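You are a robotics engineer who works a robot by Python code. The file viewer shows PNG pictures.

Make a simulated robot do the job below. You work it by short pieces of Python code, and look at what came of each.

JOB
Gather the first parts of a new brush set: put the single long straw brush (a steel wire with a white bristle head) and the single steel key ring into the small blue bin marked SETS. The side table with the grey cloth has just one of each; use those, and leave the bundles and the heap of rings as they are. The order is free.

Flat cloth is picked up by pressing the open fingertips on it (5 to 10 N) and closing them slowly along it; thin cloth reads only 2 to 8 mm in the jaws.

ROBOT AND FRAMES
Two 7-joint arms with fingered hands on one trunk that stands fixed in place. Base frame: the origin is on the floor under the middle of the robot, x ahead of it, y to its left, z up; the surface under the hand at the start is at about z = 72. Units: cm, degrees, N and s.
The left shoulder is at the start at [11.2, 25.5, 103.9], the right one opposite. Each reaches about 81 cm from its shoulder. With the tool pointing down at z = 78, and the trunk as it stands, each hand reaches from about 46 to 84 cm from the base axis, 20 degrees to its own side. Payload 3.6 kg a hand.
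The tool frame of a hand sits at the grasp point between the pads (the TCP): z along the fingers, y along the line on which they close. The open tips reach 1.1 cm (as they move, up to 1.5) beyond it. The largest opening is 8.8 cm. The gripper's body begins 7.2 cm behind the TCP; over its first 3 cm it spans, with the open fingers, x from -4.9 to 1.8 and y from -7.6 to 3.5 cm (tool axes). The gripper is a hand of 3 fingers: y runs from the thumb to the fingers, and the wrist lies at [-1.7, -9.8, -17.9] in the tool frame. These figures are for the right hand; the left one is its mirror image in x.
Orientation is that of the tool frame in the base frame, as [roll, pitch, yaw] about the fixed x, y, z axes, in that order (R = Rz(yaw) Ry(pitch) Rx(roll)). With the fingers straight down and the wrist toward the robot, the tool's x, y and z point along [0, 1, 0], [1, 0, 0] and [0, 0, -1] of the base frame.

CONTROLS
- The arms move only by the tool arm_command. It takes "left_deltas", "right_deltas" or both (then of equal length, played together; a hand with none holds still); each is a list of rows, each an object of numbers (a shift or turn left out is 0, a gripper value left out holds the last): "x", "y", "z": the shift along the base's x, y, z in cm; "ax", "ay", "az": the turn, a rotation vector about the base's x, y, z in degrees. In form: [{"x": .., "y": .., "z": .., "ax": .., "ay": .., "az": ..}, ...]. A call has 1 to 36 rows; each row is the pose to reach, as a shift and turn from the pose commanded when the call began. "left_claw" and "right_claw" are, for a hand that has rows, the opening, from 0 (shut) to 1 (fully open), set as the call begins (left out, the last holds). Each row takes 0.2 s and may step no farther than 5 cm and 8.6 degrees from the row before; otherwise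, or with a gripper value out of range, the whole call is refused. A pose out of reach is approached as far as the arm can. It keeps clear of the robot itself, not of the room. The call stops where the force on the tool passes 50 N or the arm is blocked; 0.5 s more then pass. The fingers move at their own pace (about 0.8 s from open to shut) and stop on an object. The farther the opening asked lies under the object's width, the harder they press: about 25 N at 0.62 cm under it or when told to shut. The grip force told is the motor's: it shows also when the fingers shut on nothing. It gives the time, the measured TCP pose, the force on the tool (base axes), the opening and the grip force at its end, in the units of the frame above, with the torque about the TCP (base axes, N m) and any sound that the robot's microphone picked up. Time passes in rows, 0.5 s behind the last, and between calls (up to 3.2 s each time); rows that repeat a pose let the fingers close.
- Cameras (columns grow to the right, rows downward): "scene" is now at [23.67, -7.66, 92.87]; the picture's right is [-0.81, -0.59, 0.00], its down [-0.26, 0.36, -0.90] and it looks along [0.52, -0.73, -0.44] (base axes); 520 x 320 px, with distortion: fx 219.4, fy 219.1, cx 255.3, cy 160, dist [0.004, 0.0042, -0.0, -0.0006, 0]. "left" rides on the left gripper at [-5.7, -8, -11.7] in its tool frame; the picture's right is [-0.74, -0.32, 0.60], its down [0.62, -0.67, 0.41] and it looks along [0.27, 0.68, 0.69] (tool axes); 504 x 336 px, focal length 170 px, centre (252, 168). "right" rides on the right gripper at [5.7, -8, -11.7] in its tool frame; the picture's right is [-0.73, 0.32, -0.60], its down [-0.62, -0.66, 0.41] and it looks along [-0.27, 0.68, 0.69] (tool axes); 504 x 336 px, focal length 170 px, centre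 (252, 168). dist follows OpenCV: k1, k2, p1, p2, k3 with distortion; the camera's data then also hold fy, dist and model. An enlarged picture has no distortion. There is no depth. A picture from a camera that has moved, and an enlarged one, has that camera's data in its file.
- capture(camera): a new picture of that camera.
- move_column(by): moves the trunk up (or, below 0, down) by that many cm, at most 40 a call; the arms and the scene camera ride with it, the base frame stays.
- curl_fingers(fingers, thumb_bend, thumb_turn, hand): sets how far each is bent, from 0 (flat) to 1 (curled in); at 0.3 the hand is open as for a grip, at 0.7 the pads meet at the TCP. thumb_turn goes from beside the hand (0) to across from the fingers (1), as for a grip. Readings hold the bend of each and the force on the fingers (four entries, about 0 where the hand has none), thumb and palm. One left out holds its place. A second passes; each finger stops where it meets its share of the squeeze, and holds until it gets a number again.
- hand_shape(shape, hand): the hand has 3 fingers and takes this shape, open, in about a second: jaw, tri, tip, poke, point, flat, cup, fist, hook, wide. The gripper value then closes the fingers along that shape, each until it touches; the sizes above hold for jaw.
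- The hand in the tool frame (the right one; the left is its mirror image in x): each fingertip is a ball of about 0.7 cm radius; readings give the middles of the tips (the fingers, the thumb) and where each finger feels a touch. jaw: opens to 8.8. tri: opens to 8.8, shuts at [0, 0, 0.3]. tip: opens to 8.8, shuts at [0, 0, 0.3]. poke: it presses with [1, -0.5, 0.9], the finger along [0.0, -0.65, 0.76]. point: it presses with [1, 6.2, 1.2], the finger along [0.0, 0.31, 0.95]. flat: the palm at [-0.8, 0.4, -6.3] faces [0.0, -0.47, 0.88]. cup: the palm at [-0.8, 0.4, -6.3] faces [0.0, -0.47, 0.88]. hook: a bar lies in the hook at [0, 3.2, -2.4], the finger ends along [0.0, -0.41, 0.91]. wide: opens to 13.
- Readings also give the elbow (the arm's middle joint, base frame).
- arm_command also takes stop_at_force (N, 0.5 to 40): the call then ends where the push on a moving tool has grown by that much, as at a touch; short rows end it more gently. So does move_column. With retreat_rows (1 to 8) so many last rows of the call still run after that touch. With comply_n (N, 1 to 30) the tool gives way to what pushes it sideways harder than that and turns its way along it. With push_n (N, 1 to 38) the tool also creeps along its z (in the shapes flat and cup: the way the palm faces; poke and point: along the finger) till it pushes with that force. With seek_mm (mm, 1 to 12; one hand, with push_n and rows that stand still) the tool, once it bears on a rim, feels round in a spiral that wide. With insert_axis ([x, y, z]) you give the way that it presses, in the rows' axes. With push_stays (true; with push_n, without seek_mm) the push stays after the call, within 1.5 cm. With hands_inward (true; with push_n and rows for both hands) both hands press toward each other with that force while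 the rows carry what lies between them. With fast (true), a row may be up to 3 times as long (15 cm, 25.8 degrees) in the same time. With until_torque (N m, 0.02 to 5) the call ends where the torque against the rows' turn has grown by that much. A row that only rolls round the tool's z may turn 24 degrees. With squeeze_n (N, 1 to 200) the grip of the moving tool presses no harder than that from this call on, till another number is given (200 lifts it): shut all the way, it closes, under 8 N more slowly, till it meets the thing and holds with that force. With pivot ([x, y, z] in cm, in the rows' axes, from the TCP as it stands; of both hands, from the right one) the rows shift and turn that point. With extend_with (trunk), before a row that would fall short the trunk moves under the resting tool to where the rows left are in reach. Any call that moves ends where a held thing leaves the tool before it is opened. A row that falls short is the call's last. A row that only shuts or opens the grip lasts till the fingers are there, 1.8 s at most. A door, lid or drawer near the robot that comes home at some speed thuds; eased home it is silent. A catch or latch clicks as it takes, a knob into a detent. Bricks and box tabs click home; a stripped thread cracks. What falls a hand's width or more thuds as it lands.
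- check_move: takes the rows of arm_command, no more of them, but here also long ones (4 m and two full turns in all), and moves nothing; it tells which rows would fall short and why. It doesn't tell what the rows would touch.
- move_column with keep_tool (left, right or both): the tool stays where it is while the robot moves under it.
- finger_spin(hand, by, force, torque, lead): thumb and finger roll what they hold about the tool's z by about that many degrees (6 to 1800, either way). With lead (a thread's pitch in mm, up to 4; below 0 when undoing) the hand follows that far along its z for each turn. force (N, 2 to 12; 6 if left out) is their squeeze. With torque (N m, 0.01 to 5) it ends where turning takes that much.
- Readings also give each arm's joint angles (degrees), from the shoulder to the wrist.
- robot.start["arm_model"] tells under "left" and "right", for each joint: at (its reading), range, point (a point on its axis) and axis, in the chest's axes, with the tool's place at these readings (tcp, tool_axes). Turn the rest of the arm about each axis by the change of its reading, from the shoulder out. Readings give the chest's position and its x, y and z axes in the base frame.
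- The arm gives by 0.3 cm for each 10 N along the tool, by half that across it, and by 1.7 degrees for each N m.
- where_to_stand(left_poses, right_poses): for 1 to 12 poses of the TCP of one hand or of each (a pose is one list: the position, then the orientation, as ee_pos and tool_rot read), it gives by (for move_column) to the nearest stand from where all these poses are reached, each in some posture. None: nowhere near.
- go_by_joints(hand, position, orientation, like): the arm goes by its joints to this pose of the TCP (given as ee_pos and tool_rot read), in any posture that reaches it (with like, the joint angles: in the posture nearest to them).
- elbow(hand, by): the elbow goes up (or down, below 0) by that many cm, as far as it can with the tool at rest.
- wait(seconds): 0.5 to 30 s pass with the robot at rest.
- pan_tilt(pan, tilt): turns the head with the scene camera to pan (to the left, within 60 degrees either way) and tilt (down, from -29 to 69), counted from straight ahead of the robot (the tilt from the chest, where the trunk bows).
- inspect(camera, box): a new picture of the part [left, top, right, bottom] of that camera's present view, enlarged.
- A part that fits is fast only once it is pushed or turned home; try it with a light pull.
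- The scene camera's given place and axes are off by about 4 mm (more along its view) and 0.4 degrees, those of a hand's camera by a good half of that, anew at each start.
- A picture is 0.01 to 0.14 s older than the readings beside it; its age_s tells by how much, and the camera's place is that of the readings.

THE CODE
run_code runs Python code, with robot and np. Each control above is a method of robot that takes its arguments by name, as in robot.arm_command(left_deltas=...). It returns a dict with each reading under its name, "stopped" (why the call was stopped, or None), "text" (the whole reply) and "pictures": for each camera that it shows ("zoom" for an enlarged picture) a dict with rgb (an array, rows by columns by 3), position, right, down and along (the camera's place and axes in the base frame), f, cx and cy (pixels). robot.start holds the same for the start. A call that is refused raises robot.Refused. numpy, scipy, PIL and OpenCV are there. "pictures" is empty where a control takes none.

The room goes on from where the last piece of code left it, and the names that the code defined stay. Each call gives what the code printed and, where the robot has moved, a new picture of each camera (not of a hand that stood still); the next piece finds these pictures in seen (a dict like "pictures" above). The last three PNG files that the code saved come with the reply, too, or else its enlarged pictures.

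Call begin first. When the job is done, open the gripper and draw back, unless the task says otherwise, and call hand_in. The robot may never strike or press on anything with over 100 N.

Request:
begin()

```text
The code runs in /workdir/runs/start0.
time_s: 0.0
left_ee_pos: [52.74, -1.86, 114.85]
left_tool_rot: [-180.0, 0.0, 90.0]
left_contact_force: [0.1, -0.1, 0.1]
left_moment: [-0.02, -0.02, 0.01]
left_finger_gap: 8.78
left_grip_force: 0.0
left_shape: jaw
left_bend: [0.3, 0.3, 0.97]
left_finger forces: [0.1, 0.1, 0.0, 0.0, 0.0, 0.0]
left_fingertips: [[-1.06, 5.06, 0.32], [1.02, 5.17, 0.35], [0.0, -5.05, 0.03]]
left_joint angles: [125.5, 1.3, -59.3, 79.8, 67.1, -115.5, 68.9]
left_elbow: [39.45, 23.8, 116.82]
right_ee_pos: [33.31, -46.68, 110.76]
right_tool_rot: [-179.8, 0.1, 90.2]
right_contact_force: [0.6, -0.8, 0.4]
right_moment: [-0.03, 0.01, -0.05]
right_finger_gap: 8.74
right_grip_force: 0.1
right_shape: jaw
right_bend: [0.3, 0.3, 0.97]
right_finger forces: [0.1, 0.0, 0.1, 0.0, 0.0, 0.0]
right_fingertips: [[0.99, 5.04, 0.35], [-1.02, 5.12, 0.35], [-0.11, -5.13, 0.12]]
right_joint angles: [-5.9, 85.0, 84.8, 118.4, 101.5, -115.6, 26.0]
right_elbow: [11.32, -56.95, 103.93]
trunk travel left (down, up): [-18.5, 57.2]
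chest position: [9.71, -0.17, 104.32]
chest axes: [[0.9698, 0.0006, -0.2441], [-0.0002, 1.0, 0.0015], [0.2441, -0.0014, 0.9698]]
head pan, tilt: [-54.1, 26.2]
at 0 s; pictures: scene, right, left
```

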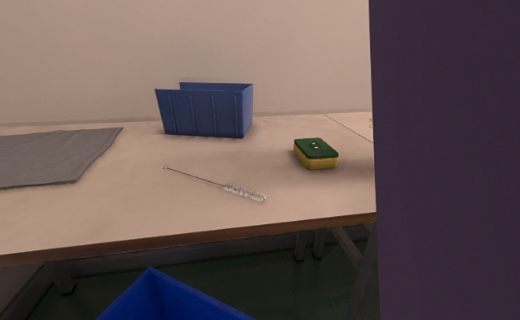

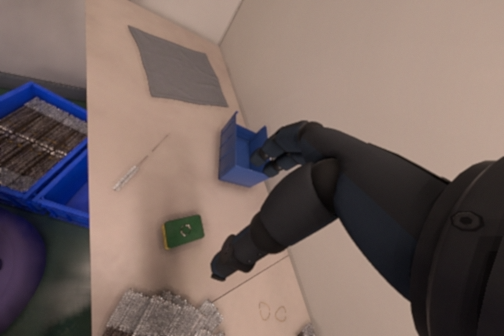

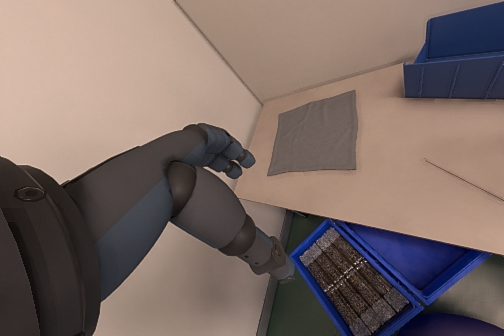

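```python
import numpy as np, json
from PIL import Image
print({k:(v if k not in('pictures','arm_model','text') else '...') for k,v in robot.start.items()})
for k,p in robot.start['pictures'].items():
    print(k,{a:b for a,b in p.items() if a!='rgb'})
print(robot.start['arm_model'])
r=robot.inspect(camera='scene',box=[270,110,370,185]); Image.fromarray(r['pictures']['zoom']['rgb']).save('a.png')
r=robot.inspect(camera='scene',box=[140,140,290,220]); Image.fromarray(r['pictures']['zoom']['rgb']).save('b.png')
r=robot.inspect(camera='right',box=[90,190,330,336]); Image.fromarray(r['pictures']['zoom']['rgb']).save('c.png')
print({a:b for a,b in r['pictures']['zoom'].items() if a!='rgb'}, r['pictures']['zoom']['rgb'].shape)
```

```text
{'stopped': None, 'text': '...', 'time_s': 0.0, 'left_ee_pos': [52.74, -1.86, 114.85], 'left_tool_rot': [-180.0, 0.0, 90.0], 'left_contact_force': [0.1, -0.1, 0.1], 'left_moment': [-0.02, -0.02, 0.01], 'left_finger_gap': 8.78, 'left_grip_force': 0.0, 'left_shape': 'jaw', 'left_bend': [0.3, 0.3, 0.97], 'left_finger forces': [0.1, 0.1, 0.0, 0.0, 0.0, 0.0], 'left_fingertips': [[-1.06, 5.06, 0.32], [1.02, 5.17, 0.35], [0.0, -5.05, 0.03]], 'left_joint angles': [125.5, 1.3, -59.3, 79.8, 67.1, -115.5, 68.9], 'left_elbow': [39.45, 23.8, 116.82], 'right_ee_pos': [33.31, -46.68, 110.76], 'right_tool_rot': [-179.8, 0.1, 90.2], 'right_contact_force': [0.6, -0.8, 0.4], 'right_moment': [-0.03, 0.01, -0.05], 'right_finger_gap': 8.74, 'right_grip_force': 0.1, 'right_shape': 'jaw', 'right_bend': [0.3, 0.3, 0.97], 'right_finger forces': [0.1, 0.0, 0.1, 0.0, 0.0, 0.0], 'right_fingertips': [[0.99, 5.04, 0.35], [-1.02, 5.12, 0.35], [-0.11, -5.13, 0.12]], 'right_joint angles': [-5.9, 85.0, 84.8, 118.4, 101.5, -115.6, 26.0], 'right_elbow': [11.32, -56.95, 103.93],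 'trunk travel left (down, up)': [-18.5, 57.2], 'chest position': [9.71, -0.17, 104.32], 'chest axes': [[0.9698, 0.0006, -0.2441], [-0.0002, 1.0, 0.0015], [0.2441, -0.0014, 0.9698]], 'head pan, tilt': [-54.1, 26.2], 'pictures': '...', 'arm_model': '...'}
scene {'position': array([23.67, -7.66, 92.87]), 'right': array([-0.8101, -0.5862,  0.002 ]), 'down': array([-0.2618,  0.3587, -0.896 ]), 'along': array([ 0.5245, -0.7264, -0.444 ]), 'f': 219.4, 'cx': 255.3, 'cy': 160.0, 'fy': 219.1, 'dist': array([ 0.004 ,  0.0042, -0.    , -0.0006,  0.    ]), 'model': 'radial', 'age_s': 0.113}
right {'position': array([ 25.33, -40.72, 122.52]), 'right': array([ 0.3201, -0.7334,  0.5997]), 'down': array([-0.6644, -0.6251, -0.4097]), 'along': array([ 0.6753, -0.2673, -0.6873]), 'f': 170.3, 'cx': 252.0, 'cy': 168.0, 'age_s': 0.122}
left {'position': array([ 44.73,  -7.49, 126.57]), 'right': array([-0.3192, -0.7343, -0.599 ]), 'down': array([-0.6654,  0.6238, -0.4101]), 'along': array([ 0.6748,  0.2677, -0.6878]), 'f': 170.3, 'cx': 252.0, 'cy': 168.0, 'age_s': 0.115}
{'left': {'at': [125.48, 1.33, -59.32, 79.75, 67.14, -115.52, 68.92], 'range': [[-66.0, 170.0], [-23.0, 147.0], [-147.0, 147.0], [2.0, 144.0], [-164.0, 164.0], [-115.0, 115.0], [-172.0, 172.0]], 'point': [[1.62, 18.81, 0.0], [1.62, 25.62, -0.01], [9.22, 25.84, 5.45], [26.13, 23.85, 19.43], [27.38, 16.62, 25.71], [24.78, 0.14, 35.98], [29.07, 0.14, 32.54]], 'axis': [[-0.0004, -1.0, 0.0014], [-0.5834, 0.0014, 0.8122], [-0.812, -0.0238, -0.5832], [0.5112, -0.5113, -0.6908], [0.1328, 0.8411, -0.5243], [-0.5838, -0.3611, -0.7272], [-0.78, 0.001, 0.6258]], 'slides': [False, False, False, False, False, False, False], 'tcp': [38.67, -1.56, 21.05], 'tool_axes': [[-0.0002, 1.0, -0.0018], [0.9692, 0.0007, 0.2464], [0.2464, -0.0017, -0.9692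]]}, 'right': {'at': [-5.91, 84.98, 84.85, 118.42, 101.47, -115.6, 26.04], 'range': [[-66.0, 170.0], [-23.0, 147.0], [-147.0, 147.0], [2.0, 144.0], [-164.0, 164.0], [-115.0, 115.0], [-172.0, 172.0]], 'point': [[1.6, -18.5, 0.05], [1.6, -25.31, 0.06], [1.52, -34.63, -0.74], [1.87, -56.64, 0.25], [3.67, -55.64, 9.69], [6.99, -47.83, 27.34], [11.28, -47.84, 23.9]], 'axis': [[-0.0004, -1.0, 0.0014], [-0.995, 0.0005, 0.0994], [-0.0091, -0.9963, -0.0855], [-0.9821, -0.0072, 0.1881], [0.1697, 0.3987, 0.9012], [0.2752, -0.8973, 0.3451], [0.7801, -0.0014, -0.6257]], 'slides': [False, False, False, False, False, False, False], 'tcp': [20.88, -46.19, 12.4], 'tool_axes': [[-0.0006, 1.0, -0.003], [0.9692, 0.0014, 0.2464], [0.2464, -0.0028, -0.9692]]}}
{'position': array([ 25.33, -40.72, 122.52]), 'right': array([ 0.3201, -0.7334,  0.5997]), 'down': array([-0.6644, -0.6251, -0.4097]), 'along': array([ 0.6753, -0.2673, -0.6873]), 'f': 357.7, 'cx': 340.2, 'cy': -16.8, 'age_s': 0.122} (336, 504, 3)
at 0 s; pictures: a.png, b.png, c.png
```

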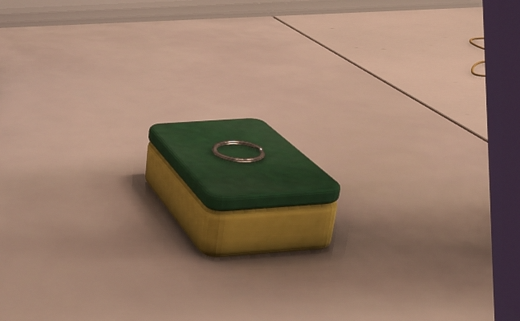

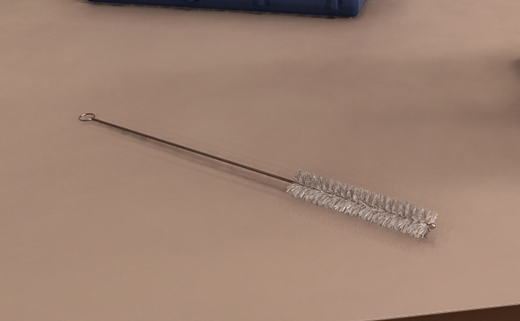

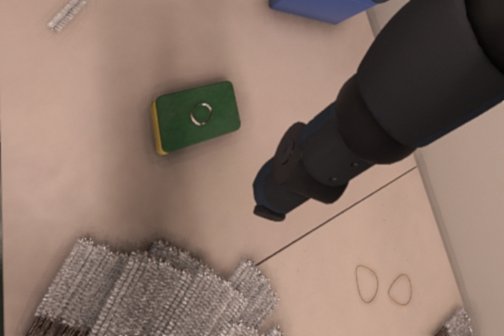

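```python
import cv2
from scipy.spatial.transform import Rotation as Ro
def ray(p,u,v):
    x=(u-p['cx'])/p['f']; y=(v-p['cy'])/p.get('fy',p['f'])
    if 'dist' in p and p['dist'] is not None:
        q=cv2.undistortPoints(np.array([[[x,y]]],float),np.eye(3),np.array(p['dist'],float))[0,0]; x,y=q
    d=np.array(p['along'])+x*np.array(p['right'])+y*np.array(p['down'])
    return np.array(p['position'],float), d/np.linalg.norm(d)
def onz(p,u,v,z):
    o,d=ray(p,u,v); return o+d*(z-o[2])/d[2]
def tri(*obs):
    A=np.zeros((3,3));b=np.zeros(3);rs=[]
    for p,u,v in obs:
        o,d=ray(p,u,v);M=np.eye(3)-np.outer(d,d);A+=M;b+=M@o;rs.append((o,M))
    X=np.linalg.solve(A,b)
    return X.round(2),[round(float(np.linalg.norm(M@(X-o))),2) for o,M in rs]
def proj(p,X):
    d=np.array(X,float)-p['position']; z=d@p['along']
    return (p['cx']+p['f']*(d@p['right'])/z, p['cy']+p.get('fy',p['f'])*(d@p['down'])/z)
def zoom(cam,box,name=None):
    z=robot.inspect(camera=cam,box=[int(b) for b in box])['pictures']['zoom']
    if name: Image.fromarray(z['rgb']).save(name)
    return z
S0=robot.start['pictures']
sc,rt,lf=S0['scene'],S0['right'],S0['left']
print('ring',tri((sc,315.8,145.3),(rt,185.7,230)))
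print('loop',tri((sc,165,167.5),(rt,168,134.5),(lf,425,160)))
print('tip',tri((sc,265,199),(rt,114,189)))
for n,uv in dict(binFL=(165,134),binFR=(243,138),tabL=(0,254),tabR=(375,212),wallL=(0,124),wallR=(370,111),spg=(311,169)).items():
    print(n,onz(sc,*uv,72).round(1))
z1=zoom('scene',[145,70,275,150],'a.png')
z2=zoom('right',[195,100,315,200],'b.png')
z3=zoom('left',[380,0,504,110],'c.png')
```

```text
ring (array([ 38.75, -50.05,  75.09]), [0.27, 0.27])
loop (array([ 61.16, -28.76,  72.14]), [0.34, 0.31, 0.39])
tip (array([ 38.68, -30.64,  72.74]), [0.24, 0.24])
binFL [ 78.4 -40.2  72. ]
binFR [ 58.8 -50.7  72. ]
tabL [57.6 -5.2 72. ]
tabR [ 24.3 -38.3  72. ]
wallL [127.3 -15.5  72. ]
wallR [  37.4 -103.3   72. ]
spg [ 37.1 -45.1  72. ]
at 0 s; pictures: a.png, b.png, c.png
```

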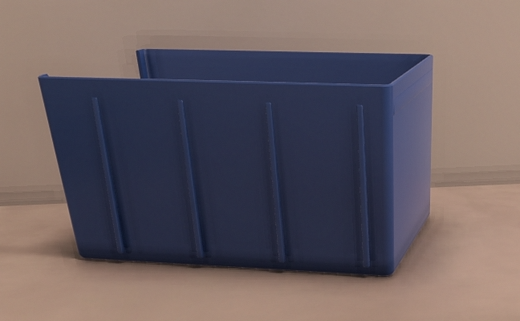

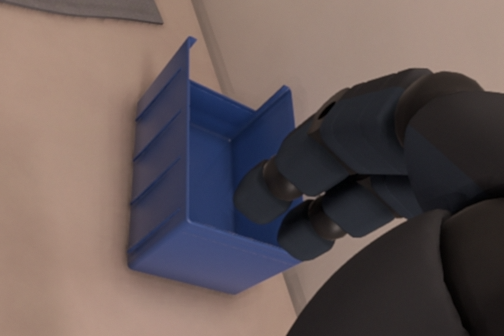

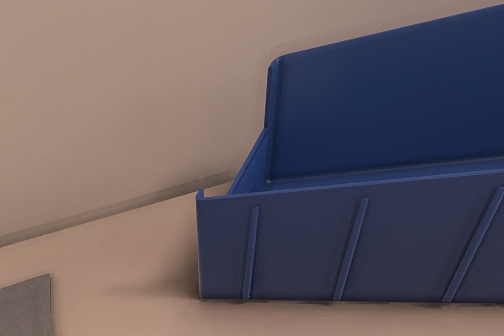

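```python
ims=[]
for pan,tilt in [(-20,25),(20,25),(60,25),(-30,55)]:
    r=robot.pan_tilt(pan=pan,tilt=tilt)
    p=robot.capture(camera='scene')['pictures']['scene']; ims.append(p)
Image.fromarray(np.vstack([np.hstack([ims[0]['rgb'],ims[1]['rgb']]),np.hstack([ims[2]['rgb'],ims[3]['rgb']])])).save('a.png')
r=robot.pan_tilt(pan=-45,tilt=26)
print(r['text'])
```

```text
time_s: 7.4
left_ee_pos: [52.75, -1.82, 114.82]
left_tool_rot: [-180.0, 0.0, 90.1]
left_contact_force: [-0.2, 1.0, 0.6]
left_moment: [0.01, -0.02, 0.04]
left_finger_gap: 8.78
left_grip_force: 0.0
left_shape: jaw
left_bend: [0.3, 0.3, 0.97]
left_finger forces: [0.0, 0.1, 0.0, 0.0, 0.1, 0.0]
left_fingertips: [[-1.06, 5.06, 0.32], [1.02, 5.17, 0.35], [0.0, -5.05, 0.03]]
left_joint angles: [125.5, 1.4, -59.3, 79.8, 67.2, -115.6, 68.9]
left_elbow: [39.82, 23.7, 116.64]
right_ee_pos: [33.33, -46.66, 110.73]
right_tool_rot: [-179.8, 0.0, 90.2]
right_contact_force: [0.2, -0.7, 0.2]
right_moment: [0.01, -0.04, 0.01]
right_finger_gap: 8.74
right_grip_force: 0.0
right_shape: jaw
right_bend: [0.3, 0.3, 0.97]
right_finger forces: [0.1, 0.1, 0.1, 0.0, 0.0, 0.0]
right_fingertips: [[0.99, 5.04, 0.35], [-1.02, 5.12, 0.35], [-0.11, -5.13, 0.12]]
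right_joint angles: [-5.9, 85.0, 84.8, 118.4, 101.5, -115.5, 26.1]
right_elbow: [11.61, -56.96, 104.08]
trunk travel left (down, up): [-18.5, 57.2]
chest position: [9.71, -0.17, 104.32]
chest axes: [[0.9698, 0.0004, -0.2441], [0.0, 1.0, 0.0015], [0.2441, -0.0014, 0.9698]]
head pan, tilt: [-45.0, 26.0]
at 7 s; pictures: scene, a.png
```

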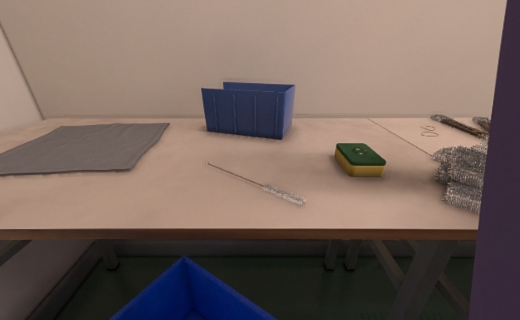

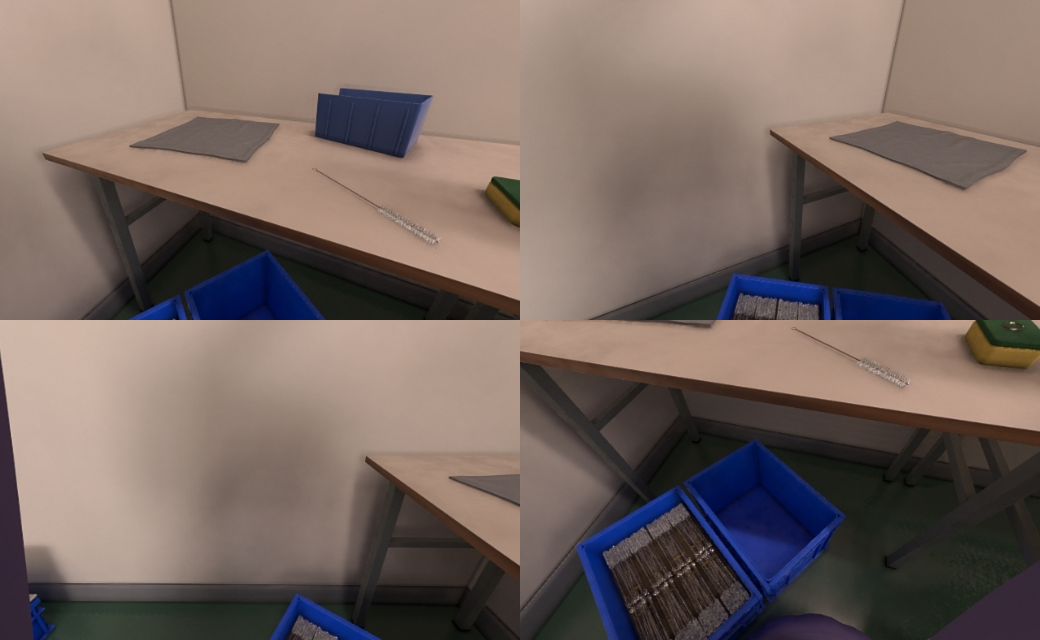

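```python
last=r
def Rof(rpy): return Ro.from_euler('xyz',rpy,degrees=True)
def rpy(R): return R.as_euler('xyz',degrees=True)
def Rdown(az):
    # tool z down, tool y toward azimuth az (deg) in base
    return Ro.from_euler('z',az,degrees=True)*Rof([180,0,90])
def pose(h):
    return np.array(last[h+'_ee_pos'],float), Rof(last[h+'_tool_rot'])
def rows_to(h,P,R=None,step=3.0,astep=6.0,nmin=1):
    p0,R0=pose(h)
    if R is None: R=R0
    d=np.array(P,float)-p0; rv=(R*R0.inv()).as_rotvec(degrees=True)
    n=int(max(nmin,np.ceil(np.linalg.norm(d)/step),np.ceil(np.linalg.norm(rv)/astep)))
    return [dict(zip(['x','y','z','ax','ay','az'],[float(a) for a in np.r_[d,rv]*(i+1)/n])) for i in range(n)]
def show(r,h='right'):
    print('t',r['time_s'],'stop',r['stopped'],'|',h,r[h+'_ee_pos'],r[h+'_tool_rot'],'F',r[h+'_contact_force'],'gap',r[h+'_finger_gap'],'grip',r[h+'_grip_force'],'ff',r[h+'_finger forces'],'j',r[h+'_joint angles'], {k:v for k,v in r.items() if 'sound' in k})
def cmd(h,rows,claw=None,quiet=False,**kw):
    global last
    a={h+'_deltas':rows}
    if claw is not None: a[h+'_claw']=float(claw)
    last=robot.arm_command(**a,**kw)
    if not quiet: show(last,h)
    return last
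def go(h,P,R=None,step=3.0,astep=6.0,claw=None,**kw):
    return cmd(h,rows_to(h,P,R,step,astep),claw,**kw)
def chk(h,P,R=None):
    r=robot.check_move(**{h+'_deltas':rows_to(h,P,R,4,8)}); print(r['text'][:600]); return r
def cap(c): return robot.capture(camera=c)['pictures'][c]
p=ims[1]
for uv in [(250,130),(253,126),(365,113)]: 
    X=onz(p,*uv,72); print(X.round(1), (X[0]+X[1])*.7071,(X[0]-X[1])*.7071)
print('wall base',[(onz(ims[2],u,v,0)[:2].sum()*.7071).round(1) for u,v in [(100,281),(250,280)]])
chk('right',[33,-46.7,110.7],Rdown(-70))
chk('left',[68,-8,102],Rdown(-60))
chk('right',[45,-30,85],Rdown(-90))
chk('right',[45,-30,85],Rdown(90))
```

```text
[90.  27.7 72. ] 83.25117766077355 44.028343211942094
[94.6 28.4 72. ] 86.94636063668435 46.77007273289267
[127.8  -8.8  72. ] 84.15797038256133 96.55265010419325
wall base [np.float64(89.6), np.float64(90.5)]
right hand would fall short: row 3, 4, 5, 6, 7, 8, 9 (row 3: joint 1, 6 at its end (1 is at the shoulder); short by 0.1 cm and 5.0 degrees; another posture of the arm reaches the last pose; with extend_with the robot looks for a place from which the rows are in reach)
right fingertips at the last pose, as now bent (base frame): [[35.6, -50.9, 110.7], [33.7, -51.6, 110.7], [31.1, -41.7, 110.9]]
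left hand would fall short: row 8 (row 8: the arm is stretched; short by 0.3 cm and 1.0 degrees; the last pose is in reach with the trunk moved by -5.0 cm; with extend_with the robot looks for a place from which the rows are in reach)
left fingertips at the last pose, as now bent (base frame): [[69.5, -12.9, 102.0], [71.2, -11.9, 102.0], [65.3, -3.5, 102.2]]
every row is in reach
right fingertips at the last pose, as now bent (base frame): [[45.9, -34.9, 85.0], [43.9, -34.8, 85.0], [44.9, -24.6, 85.2]]
every row is in reach
right fingertips at the last pose, as now bent (base frame): [[43.9, -24.6, 85.0], [45.9, -24.7, 85.0], [44.9, -34.8, 85.2]]
at 7 s; pictures: scene
```

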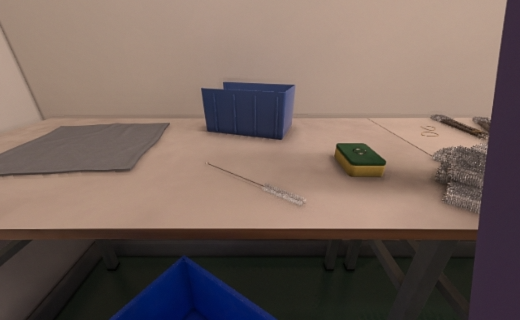

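```python
AM=robot.start['arm_model']
def fk(h,q,rd=None):
    rd=rd or last
    m=AM[h]; R=np.eye(3); t=np.zeros(3); pts=[]
    for i in range(7):
        p=np.array(m['point'][i]); a=np.array(m['axis'][i]); a=a/np.linalg.norm(a)
        pts.append(R@p+t)
        Ri=Ro.from_rotvec(a*np.radians(q[i]-m['at'][i])).as_matrix()
        t=R@(p-Ri@p)+t; R=R@Ri
    C=np.array(rd['chest axes']).T; c=np.array(rd['chest position'])
    T=C@(R@np.array(m['tcp'])+t)+c; Rt=C@R@np.array(m['tool_axes']).T
    return T,Rt,[C@p+c for p in pts]
print(fk('left',last['left_joint angles'])[:2]); print(fk('right',last['right_joint angles'])[:2])
from scipy.optimize import minimize
lab=np.array([82,-45,75.])
camL=np.array([-5.7,-8,-11.7]); 
aL=np.array([.27,.68,.69]); rL=np.array([-.74,-.32,.6]); dL=np.array([.62,-.67,.41])
q0=np.array(last['left_joint angles'])
def cost(q,verb=False):
    T,Rt,pts=fk('left',q); c=T+Rt@camL; d=Rt.T@(lab-c); dn=d/np.linalg.norm(d)
    want=aL+0.7*rL-0.2*dL; want/=np.linalg.norm(want)
    v=(c-lab)/np.linalg.norm(c-lab); s=v@np.array([.85,.45,-.25])
    if verb: print('cam',c.round(1),'T',T.round(1),'s',s,'uv',252+170*(d@rL)/(d@aL),168+170*(d@dL)/(d@aL),'elbow',pts[3].round(1))
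    return -3*s+10*(1-dn@want)+0.02*max(0,92-T[2])**2+0.02*max(0,92-c[2])**2+1e-5*np.sum((q-q0)**2)
bn=[(a+6,b-6) for a,b in AM['left']['range']]; bn[3]=(22,138)
res=minimize(cost,np.clip(q0,[b[0] for b in bn],[b[1] for b in bn]),bounds=bn); print(res.x.round(1)); cost(res.x,True)
T,Rt,_=fk('left',res.x); RL=Ro.from_matrix(Rt); TL=T; print(rpy(RL), Rt.round(2))
chk('left',TL,RL)
```

```text
(array([ 52.33199624,  -1.68033233, 115.31094107]), array([[-8.89765264e-04,  1.00007740e+00,  1.79479808e-03],
       [ 1.00000213e+00,  9.97631001e-04,  5.18029953e-04],
       [ 5.65720236e-04,  1.79652267e-03, -1.00008003e+00]]))
(array([ 33.02098426, -46.34160078, 111.18968511]), array([[-1.42199938e-03,  1.00007445e+00,  3.03772829e-03],
       [ 1.00000465e+00,  1.54695762e-03,  1.17092017e-04],
       [ 1.97515912e-04,  3.04188193e-03, -1.00007964e+00]]))
[  84.8   14.2  -24.7   22.   105.  -107.1  112.4]
cam [75.8 28.3 92. ] T [67.8 15.2 91.9] s 0.3113903861599154 uv 364.4887159021877 135.75290780593554 elbow [41.  31.9 96.5]
[-66.82923865 -24.75914159 172.86292413] [[-0.9  -0.43  0.05]
 [ 0.11 -0.34 -0.93]
 [ 0.42 -0.83  0.36]]
every row is in reach
left fingertips at the last pose, as now bent (base frame): [[66.4, 13.1, 87.5], [64.6, 13.4, 88.4], [69.9, 16.9, 96.4]]
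at 7 s; pictures: scene
```

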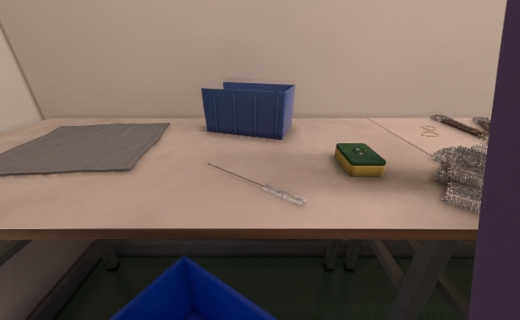

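```python
def cost(q,verb=False):
    T,Rt,pts=fk('left',q); c=T+Rt@camL; d=Rt.T@(lab-c); dn=d/np.linalg.norm(d)
    want=aL+0.7*rL-0.1*dL; want/=np.linalg.norm(want)
    v=(c-lab)/np.linalg.norm(c-lab); s=v@np.array([.87,.47,-.15])*60/np.linalg.norm(c-lab)
    if verb: print('cam',c.round(1),'T',T.round(1),'s',s,'uv',252+170*(d@rL)/(d@aL),168+170*(d@dL)/(d@aL),'elbow',pts[3].round(1))
    return -3*s+10*(1-dn@want)+0.02*max(0,92-T[2])**2+0.02*max(0,92-c[2])**2+1e-5*np.sum((q-q0)**2)
res=minimize(cost,res.x,bounds=bn); print(res.x.round(1)); cost(res.x,True)
T,Rt,_=fk('left',res.x); RL=Ro.from_matrix(Rt); TL=T; print(rpy(RL), Rt.round(2))
c=chk('left',TL,RL)
L0=pose('left'); qL0=last['left_joint angles']
if 'every row' in c['text']:
    go('left',TL,RL,step=2.5,astep=5)
    p=cap('left'); u,v=proj(p,lab); print(u,v)
    zl=zoom('left',[max(0,u-48),max(0,v-40),min(504,u+48),min(336,v+24)],'a.png')
```

```text
[ 87.5  -2.5 -28.9  22.   98.2 -90.4 125.2]
cam [76.6 11.  92.8] T [69.1 -2.3 91.6] s 0.3259025471626362 uv 364.4429572645355 147.98343943344855 elbow [41.8 22.7 97.6]
[-74.80484399 -30.13129357 179.23735931] [[-0.86 -0.49  0.12]
 [ 0.01 -0.26 -0.97]
 [ 0.5  -0.83  0.23]]
every row is in reach
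left fingertips at the last pose, as now bent (base frame): [[67.4, -3.8, 87.2], [65.6, -3.8, 88.2], [71.4, -1.0, 96.2]]
t 13.9 stop None | left [69.25, -2.28, 91.79] [-74.6, -30.3, 179.2] F [-0.4, 0.1, 0.4] gap 8.78 grip 0.0 ff [0.0, 0.0, 0.1, 0.0, 0.0, 0.1] j [89.7, 2.9, -54.0, 26.9, 123.6, -84.2, 125.8] {}
363.9916030811712 148.165918868607
at 14 s; pictures: scene, left, a.png
```

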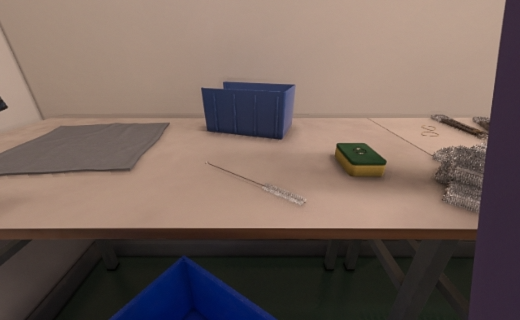

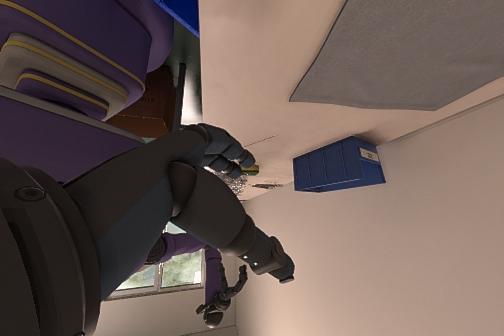

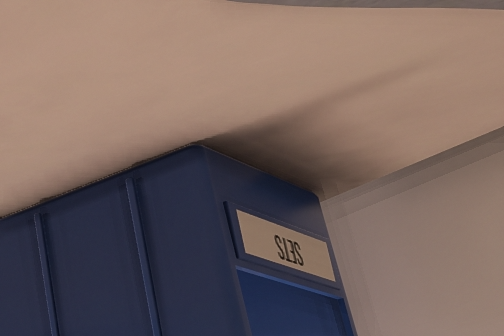

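```python
zl2=zoom('left',[280,120,400,200],'a.png')
zs2=zoom('scene',[190,70,320,150],'b.png')
pl2=cap('left')
go('left',[52.7,8,114],L0[1],step=3,astep=6)
chk('right',[45,-36,100],Rdown(-20))
```

```text
t 20.0 stop None | left [52.41, 8.07, 114.18] [-179.8, -0.2, 90.0] F [0.3, -0.6, -0.5] gap 8.78 grip 0.1 ff [0.1, 0.0, 0.0, 0.0, 0.0, 0.0] j [135.8, 23.9, -76.4, 95.3, 86.4, -102.0, 70.4] {}
every row is in reach
right fingertips at the last pose, as now bent (base frame): [[50.0, -36.5, 99.9], [49.3, -38.4, 99.9], [40.1, -34.0, 100.1]]
at 20 s; pictures: scene, left, a.png, b.png
```

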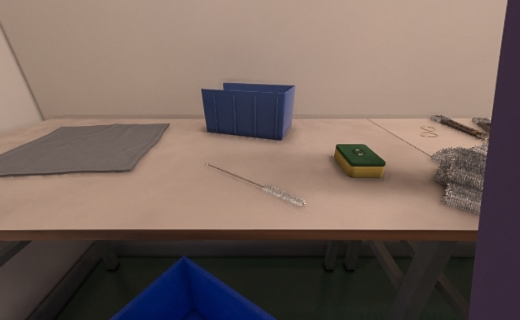

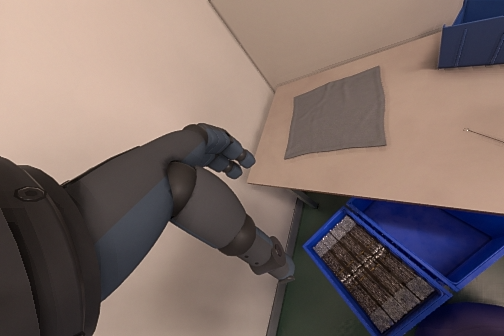

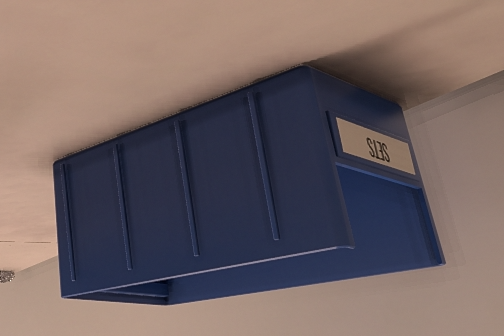

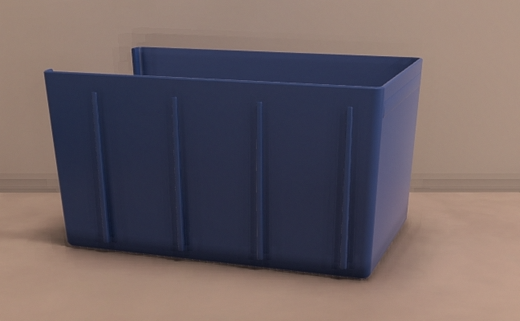

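```python
print('top near front',tri((zl2,348,246),(zs2,45,71),(z1,39,76),(z3,198,193),(z2,189,40)))
print('top far front',tri((zl2,446,264),(zs2,132,48),(z1,137,51),(z3,272,60),(z2,288,86)))
print('top near back',tri((zl2,61,297),(zs2,383,87),(z1,392,85),(z2,188,221)))
print('top far back',tri((zl2,167,304),(zs2,422,58),(z1,433,55)))
print('bot near front',tri((zl2,305,65),(zs2,68,246),(z1,80,259),(z3,200,300)))
print('bot near back',tri((zl2,53,162),(zs2,372,279),(z1,392,276),(z2,128,267)))
print('bot far back',tri((zs2,407,222),(z1,430,222),(z2,236,294)))
print('bot far front',onz(zl2,402,104,72))
go('right',[42,-36,96],Rdown(0),step=3)
```

```text
top near front (array([ 79.73, -40.64,  84.22]), [0.25, 0.19, 0.21, 0.46, 0.33])
top far front (array([ 86.18, -53.07,  84.27]), [0.23, 0.28, 0.39, 0.55, 0.55])
top near back (array([ 58.79, -50.8 ,  84.27]), [0.12, 0.25, 0.24, 0.42])
top far back (array([ 65.45, -64.47,  84.1 ]), [0.12, 0.04, 0.11])
bot near front (array([ 79.5 , -41.03,  71.56]), [0.43, 0.15, 0.24, 0.28])
bot near back (array([ 59.21, -50.98,  71.79]), [0.2, 0.53, 0.25, 0.62])
bot far back (array([ 65.61, -63.74,  71.38]), [0.42, 0.48, 0.76])
bot far front [ 86.04790254 -53.19910849  72.        ]
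t 22.0 stop None | right [42.02, -35.78, 96.04] [-179.8, 0.0, 90.2] F [0.3, 0.1, 0.6] gap 8.74 grip 0.2 ff [0.0, 0.0, 0.0, 0.0, 0.0, 0.0] j [-22.5, 87.3, 63.1, 140.4, 81.6, -84.0, 48.2] {}
at 22 s; pictures: scene, right
```

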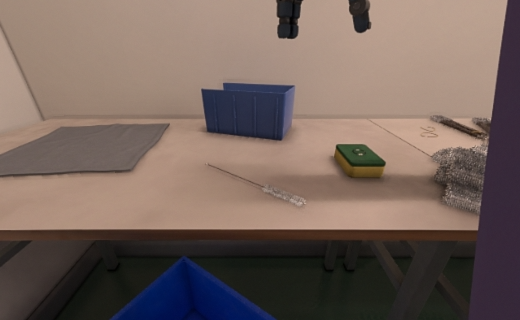

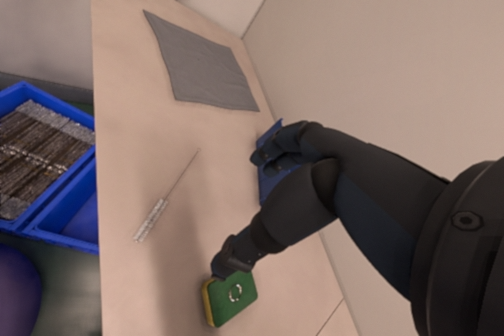

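```python
zb1=zoom('right',[95,140,260,250],'a.png')
zr1=zoom('right',[185,260,287,328],'b.png')
zs3=zoom('scene',[195,145,315,219],'c.png')
```

```text
at 22 s; pictures: a.png, b.png, c.png
```

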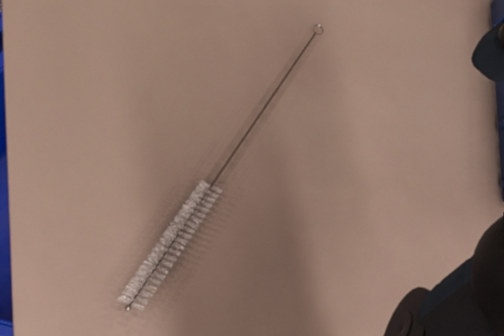

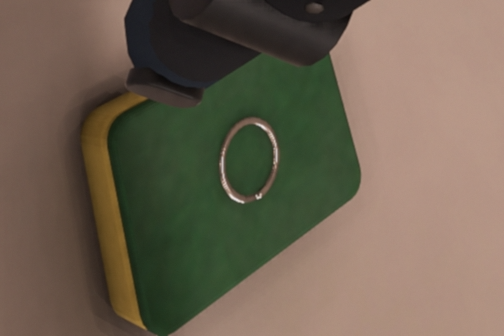

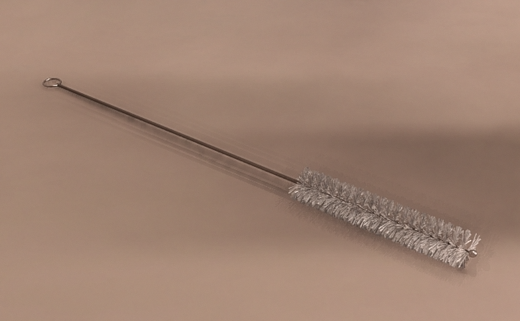

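```python
zs4=zoom('scene',[320,132,398,180],'a.png')
print('loop',tri((zb1,318.5,29),(zs3,52,82.5)))
print('neck',tri((zb1,212,186),(zs3,297,182)))
print('tip',tri((zb1,128,308),(zs3,474,254)))
for uv in [(250,118),(244,203),(219,165),(280,152),(249,160)]: print(onz(zr1,*uv,75.2).round(2))
for uv in [(104,112),(152,345),(366,190)]: print('sp',onz(zr1,*uv,75.1).round(2))
chk('right',[38.8,-50,84],Rdown(-35))
```

```text
loop (array([ 61.81, -28.82,  71.68]), [0.28, 0.28])
neck (array([ 46.44, -30.28,  72.19]), [0.12, 0.12])
tip (array([ 38.66, -31.  ,  72.46]), [0.12, 0.12])
[ 40.02 -49.63  75.2 ]
[ 37.65 -50.55  75.2 ]
[ 38.27 -49.04  75.2 ]
[ 39.55 -51.36  75.2 ]
[ 38.85 -50.17  75.2 ]
sp [ 38.01 -44.1   75.1 ]
sp [ 33.25 -48.99  75.1 ]
sp [ 39.91 -55.81  75.1 ]
every row is in reach
right fingertips at the last pose, as now bent (base frame): [[43.4, -52.1, 83.9], [42.3, -53.7, 83.9], [34.5, -47.0, 84.1]]
at 22 s; pictures: scene, a.png
```

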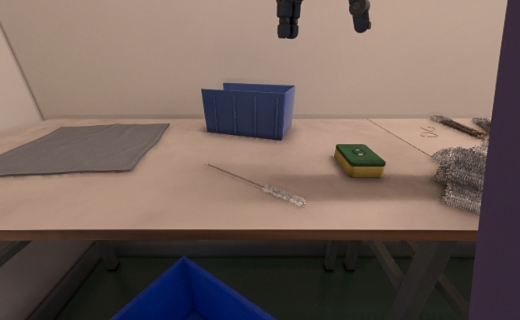

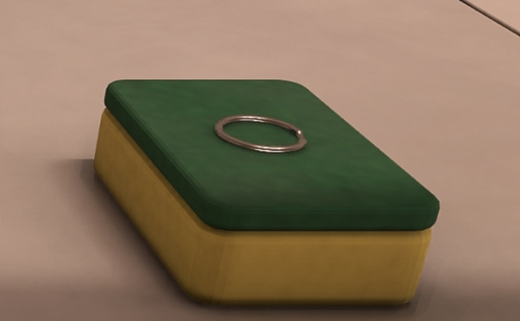

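```python
robot.pan_tilt(pan=-57,tilt=20)
go('right',[42,-36,88],Rdown(25))
tiles=[]
for c in [0.5,0.3,0.15,0.0]:
    cmd('right',[{}]*4,claw=c)
    print(c,last['right_fingertips'],last['right_bend'])
    p=cap('scene'); u,v=proj(p,last['right_ee_pos'])
    z=zoom('scene',[u-43,v-38,u+44,v+16]); im=z['rgb'].copy()
    P,R=pose('right')
    for t in last['right_fingertips']:
        X=P+R.apply(t); a,b=proj(z,X); cv2.circle(im,(int(a),int(b)),int(0.7*z['f']/np.linalg.norm(X-z['position'])),(255,255,0),1)
    a,b=proj(z,P); cv2.drawMarker(im,(int(a),int(b)),(255,0,0),0,10)
    z2_=zoom('right',[190,130,310,250])
    tiles.append(im)
Image.fromarray(np.vstack([np.hstack(tiles[:2]),np.hstack(tiles[2:])])).save('a.png')
Image.fromarray(z2_['rgb']).save('b.png')
```

```text
t 25.0 stop None | right [41.95, -36.02, 88.23] [179.8, 0.0, 114.3] F [0.0, 0.4, -0.8] gap 8.74 grip 0.1 ff [0.0, 0.0, 0.0, 0.0, 0.0, 0.0] j [-28.3, 77.4, 52.9, 137.2, 82.0, -67.3, 14.4] {}
t 26.8 stop None | right [41.95, -36.02, 88.23] [179.8, 0.0, 114.3] F [0.4, -0.9, -1.5] gap 4.26 grip 0.0 ff [0.1, 0.0, 0.0, 0.0, 0.1, 0.0] j [-28.3, 77.4, 52.8, 137.2, 82.0, -67.3, 14.4] {}
0.5 [[0.98, 2.9, 0.32], [-0.95, 2.9, 0.37], [0.05, -3.03, 0.25]] [0.5, 0.51, 1.0]
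t 28.4 stop None | right [41.95, -36.02, 88.23] [179.8, 0.0, 114.3] F [1.2, 0.5, 0.6] gap 2.57 grip 0.1 ff [0.1, 0.0, 0.0, 0.1, 0.1, 0.0] j [-28.3, 77.4, 52.8, 137.2, 82.0, -67.3, 14.4] {}
0.3 [[1.0, 2.08, 0.38], [-0.98, 2.07, 0.36], [0.02, -2.06, 0.27]] [0.58, 0.59, 1.0]
t 30.0 stop None | right [41.95, -36.02, 88.23] [179.8, 0.0, 114.3] F [1.3, -0.6, -0.1] gap 1.26 grip 0.1 ff [0.1, 0.0, 0.1, 0.0, 0.1, 0.0] j [-28.3, 77.4, 52.8, 137.2, 82.0, -67.3, 14.4] {}
0.15 [[1.01, 1.43, 0.27], [-1.02, 1.45, 0.19], [-0.06, -1.46, 0.22]] [0.64, 0.64, 1.0]
t 31.5 stop None | right [41.95, -36.02, 88.23] [179.8, 0.0, 114.3] F [-0.5, 0.3, -0.9] gap 0.01 grip 25.4 ff [0.1, 0.0, 0.0, 0.0, 0.0, 0.1] j [-28.3, 77.4, 52.8, 137.2, 82.0, -67.3, 14.4] {}
0.0 [[0.99, 0.21, 0.2], [-1.05, 0.12, 0.19], [0.04, -0.11, 0.12]] [0.73, 0.71, 1.0]
at 32 s; pictures: scene, right, a.png, b.png
```

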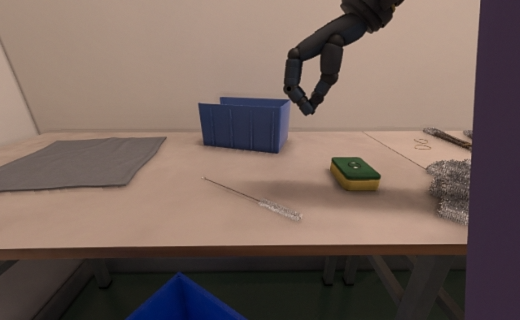

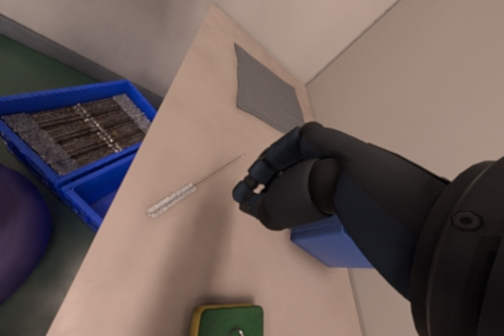

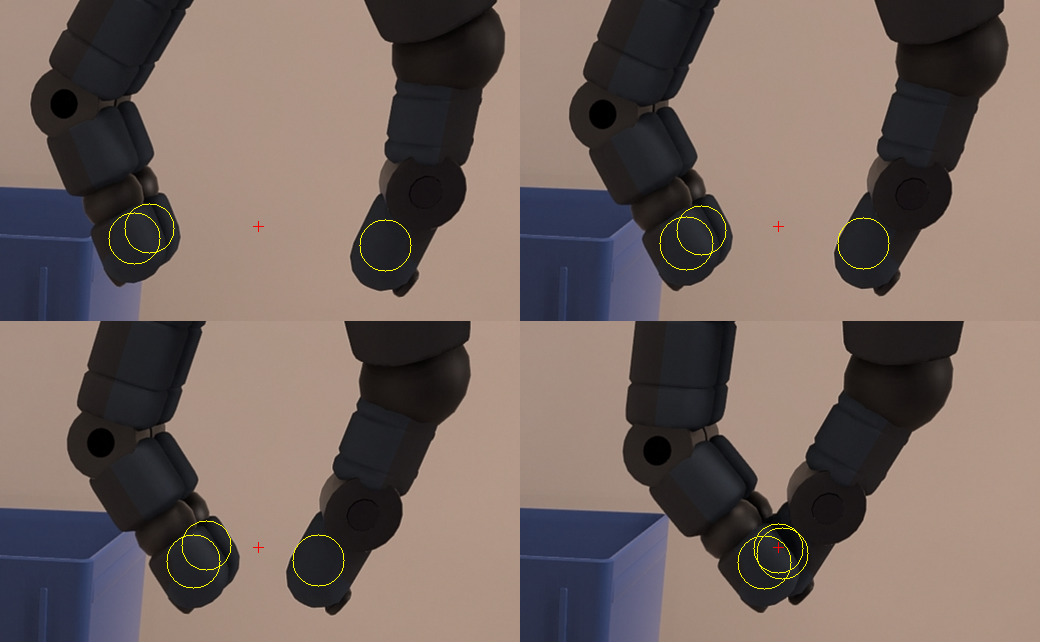

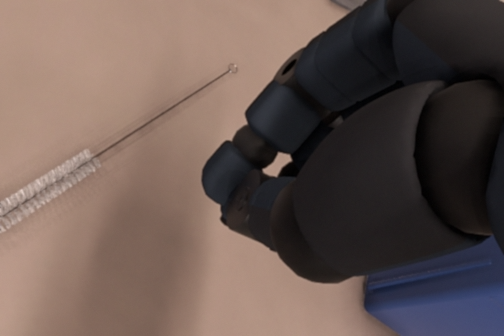

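```python
cmd('right',[{}]*3,claw=0.5)
go('right',[38.8,-50.1,84],Rdown(-45),step=2.5,astep=5)
za=zoom('right',[170,180,290,300],'a.png')
go('right',[38.8,-50.1,79],Rdown(-45),step=1.5)
zb=zoom('right',[185,160,305,280],'b.png')
robot.pan_tilt(pan=-58,tilt=22)
p=cap('scene'); u,v=proj(p,[38.8,-50.1,77])
zc=zoom('scene',[u-43,v-27,u+44,v+27],'c.png')
print(last['right_elbow'],last['right_fingertips'])
```

```text
t 33.1 stop None | right [41.95, -36.02, 88.23] [179.8, 0.0, 114.3] F [1.0, 0.5, -0.3] gap 4.24 grip 0.0 ff [0.0, 0.0, 0.0, 0.1, 0.1, 0.0] j [-28.3, 77.4, 52.8, 137.2, 82.0, -67.3, 14.4] {}
t 36.3 stop None | right [38.74, -49.93, 84.04] [179.7, 0.0, 45.4] F [0.2, -0.5, -0.1] gap 4.24 grip 0.1 ff [0.0, 0.1, 0.1, 0.1, 0.0, 0.0] j [-32.7, 64.6, 53.4, 138.7, 45.9, -91.8, 67.1] {}
t 37.5 stop None | right [38.81, -50.2, 78.94] [179.8, 0.0, 45.0] F [-0.4, 0.4, -0.4] gap 4.24 grip 0.0 ff [0.0, 0.0, 0.0, 0.0, 0.1, 0.1] j [-36.3, 63.7, 45.2, 136.5, 37.7, -83.9, 70.9] {}
[3.13, -54.12, 94.46] [[0.97, 2.91, 0.27], [-1.0, 2.89, 0.34], [0.0, -2.99, 0.31]]
at 39 s; pictures: scene, right, a.png, b.png, c.png
```

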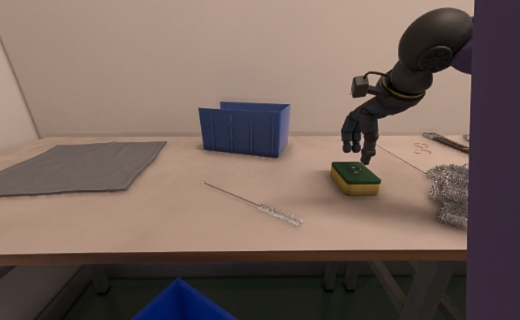

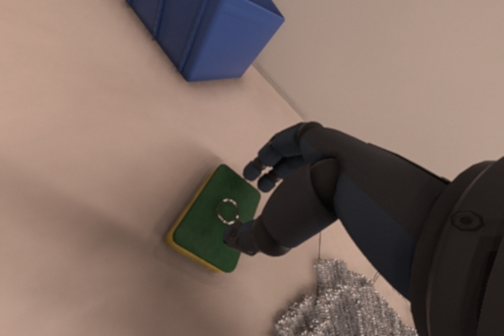

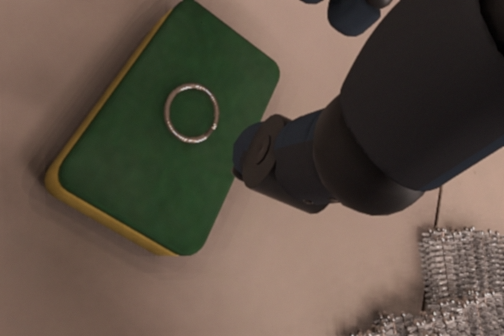

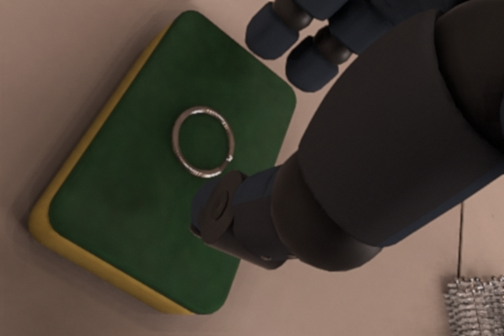

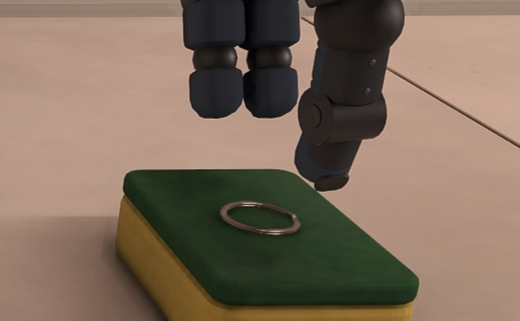

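```python
print(tri((za,191.5,113),(zb,203,142),(zr1,249,160)))
print(tri((za,191.5,113),(zb,203,142),(zr1,249,160),(zc,260,218),(zs4,261,134)))
for z in (74.8,75,75.2,75.4): print(z,onz(za,191.5,113,z).round(2),onz(zb,203,142,z).round(2),onz(zr1,249,160,z).round(2),onz(zc,260,218,z).round(2))
def overlay(z,pts=[],h='right'):
    im=z['rgb'].copy(); P,R=pose(h)
    for t in last[h+'_fingertips']:
        X=P+R.apply(t); a,b=proj(z,X); cv2.circle(im,(int(a),int(b)),int(0.7*z['f']/np.linalg.norm(X-z['position'])),(255,255,0),1)
    a,b=proj(z,P); cv2.drawMarker(im,(int(a),int(b)),(255,0,0),0,10)
    for X in pts:
        a,b=proj(z,X); cv2.drawMarker(im,(int(a),int(b)),(0,255,255),0,8)
    return im
def bright(im,g=0.6): return (255*(im/255.)**g).astype(np.uint8)
Image.fromarray(bright(overlay(zb))).save('a.png');Image.fromarray(bright(overlay(zc))).save('b.png')
```

```text
(array([ 38.86, -50.21,  75.09]), [0.03, 0.04, 0.02])
(array([ 38.8 , -50.38,  74.85]), [0.08, 0.12, 0.1, 0.13, 0.16])
74.8 [ 38.86 -50.35  74.8 ] [ 38.92 -50.37  74.8 ] [ 38.91 -50.42  74.8 ] [ 38.71 -50.53  74.8 ]
75 [ 38.84 -50.26  75.  ] [ 38.89 -50.24  75.  ] [ 38.88 -50.3   75.  ] [ 38.56 -50.06  75.  ]
75.2 [ 38.82 -50.16  75.2 ] [ 38.87 -50.11  75.2 ] [ 38.85 -50.17  75.2 ] [ 38.41 -49.6   75.2 ]
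75.4 [ 38.8  -50.06  75.4 ] [ 38.85 -49.99  75.4 ] [ 38.82 -50.05  75.4 ] [ 38.26 -49.13  75.4 ]
at 39 s; pictures: a.png, b.png
```

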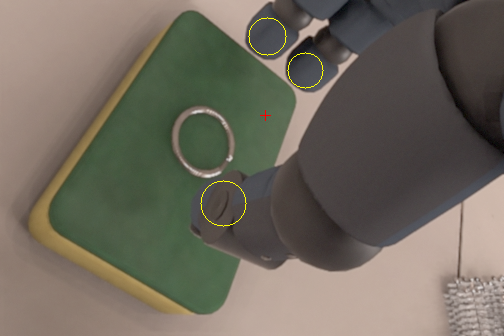

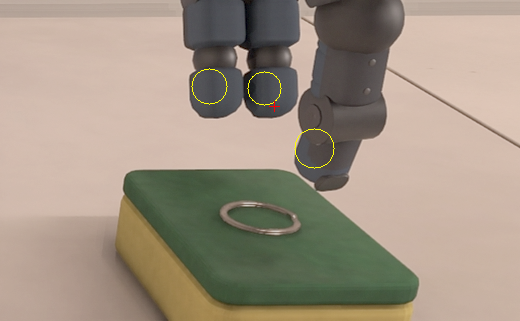

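```python
cmd('right',[{}]*3,claw=0.41)
go('right',[38.78,-50.13,77.2],Rdown(-45),step=0.9)
r=robot.wait(seconds=1.0); last=r; show(r)
cmd('right',[{'z':-0.15*(i+1)} for i in range(12)],stop_at_force=3)
r=robot.wait(seconds=1.0); last=r; print(r['text'])
zb2=zoom('right',[205,160,295,240],'a.png')
p=cap('scene'); u,v=proj(p,[38.8,-50.1,76])
zc2=zoom('scene',[u-43,v-27,u+44,v+27],'b.png')
```

```text
t 39.7 stop None | right [38.81, -50.21, 78.97] [179.8, 0.0, 45.0] F [0.2, -0.8, -0.2] gap 3.43 grip 0.2 ff [0.1, 0.0, 0.1, 0.0, 0.1, 0.0] j [-36.3, 63.6, 45.3, 136.5, 37.8, -83.9, 70.8] {}
t 40.3 stop None | right [38.72, -50.09, 77.26] [-179.5, 0.0, 44.9] F [0.0, 0.0, 0.9] gap 3.44 grip 0.1 ff [0.0, 0.0, 0.0, 0.1, 0.1, 0.0] j [-36.4, 63.7, 41.7, 135.2, 35.6, -81.5, 72.1] {}
t 41.3 stop None | right [38.7, -50.07, 77.27] [-179.5, 0.0, 44.9] F [-0.5, 0.3, -0.6] gap 3.44 grip 0.0 ff [0.0, 0.0, 0.0, 0.1, 0.1, 0.0] j [-36.4, 63.6, 41.7, 135.3, 35.6, -81.5, 72.1] {}
t 43.7 stop stopped in row 10 (right hand): the force on the tool changed by as much as was asked; the commanded pose now lies on the row's line, as far along as the tool got | right [38.85, -50.14, 76.13] [-179.5, 0.0, 44.9] F [1.1, 0.5, 1.9] gap 3.51 grip 0.1 ff [0.0, 0.1, 0.0, 0.0, 0.1, 0.0] j [-36.3, 63.7, 39.5, 134.5, 33.9, -80.1, 72.9] {}
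time_s: 44.7
left_ee_pos: [52.39, 8.14, 114.06]
left_tool_rot: [-179.8, -0.1, 90.0]
left_contact_force: [-0.1, 0.5, -0.4]
left_mean force: [-0.07, 0.25, 0.03]
left_moment: [-0.02, -0.02, -0.04]
left_finger_gap: 8.78
left_grip_force: 0.1
left_shape: jaw
left_bend: [0.3, 0.3, 0.97]
left_finger forces: [0.0, 0.0, 0.0, 0.0, 0.0, 0.0]
left_fingertips: [[-1.06, 5.06, 0.32], [1.02, 5.17, 0.35], [0.0, -5.05, 0.03]]
left_joint angles: [136.4, 23.9, -76.9, 95.3, 86.8, -101.7, 70.5]
left_elbow: [36.08, 35.31, 120.37]
right_ee_pos: [38.62, -49.98, 76.22]
right_tool_rot: [-179.5, 0.0, 44.9]
right_contact_force: [1.7, 0.6, 3.1]
right_mean force: [0.0, 0.34, 1.63]
right_moment: [0.02, -0.02, 0.05]
right_finger_gap: 3.48
right_grip_force: 0.0
right_shape: jaw
right_bend: [0.53, 0.56, 1.0]
right_finger forces: [0.1, 0.0, 0.0, 0.0, 0.1, 0.0]
right_fingertips: [[0.99, 2.62, 0.41], [-0.94, 2.53, 0.31], [0.04, -2.53, 0.31]]
right_joint angles: [-36.4, 63.4, 39.6, 134.7, 33.8, -80.1, 72.8]
right_elbow: [3.19, -54.51, 94.19]
trunk travel left (down, up): [-18.5, 57.2]
chest position: [9.57, -0.23, 104.25]
chest axes: [[0.9699, 0.0002, -0.2436], [0.0, 1.0, 0.0008], [0.2436, -0.0008, 0.9699]]
head pan, tilt: [-45.9, 21.9]
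at 45 s; pictures: scene, right, a.png, b.png
```

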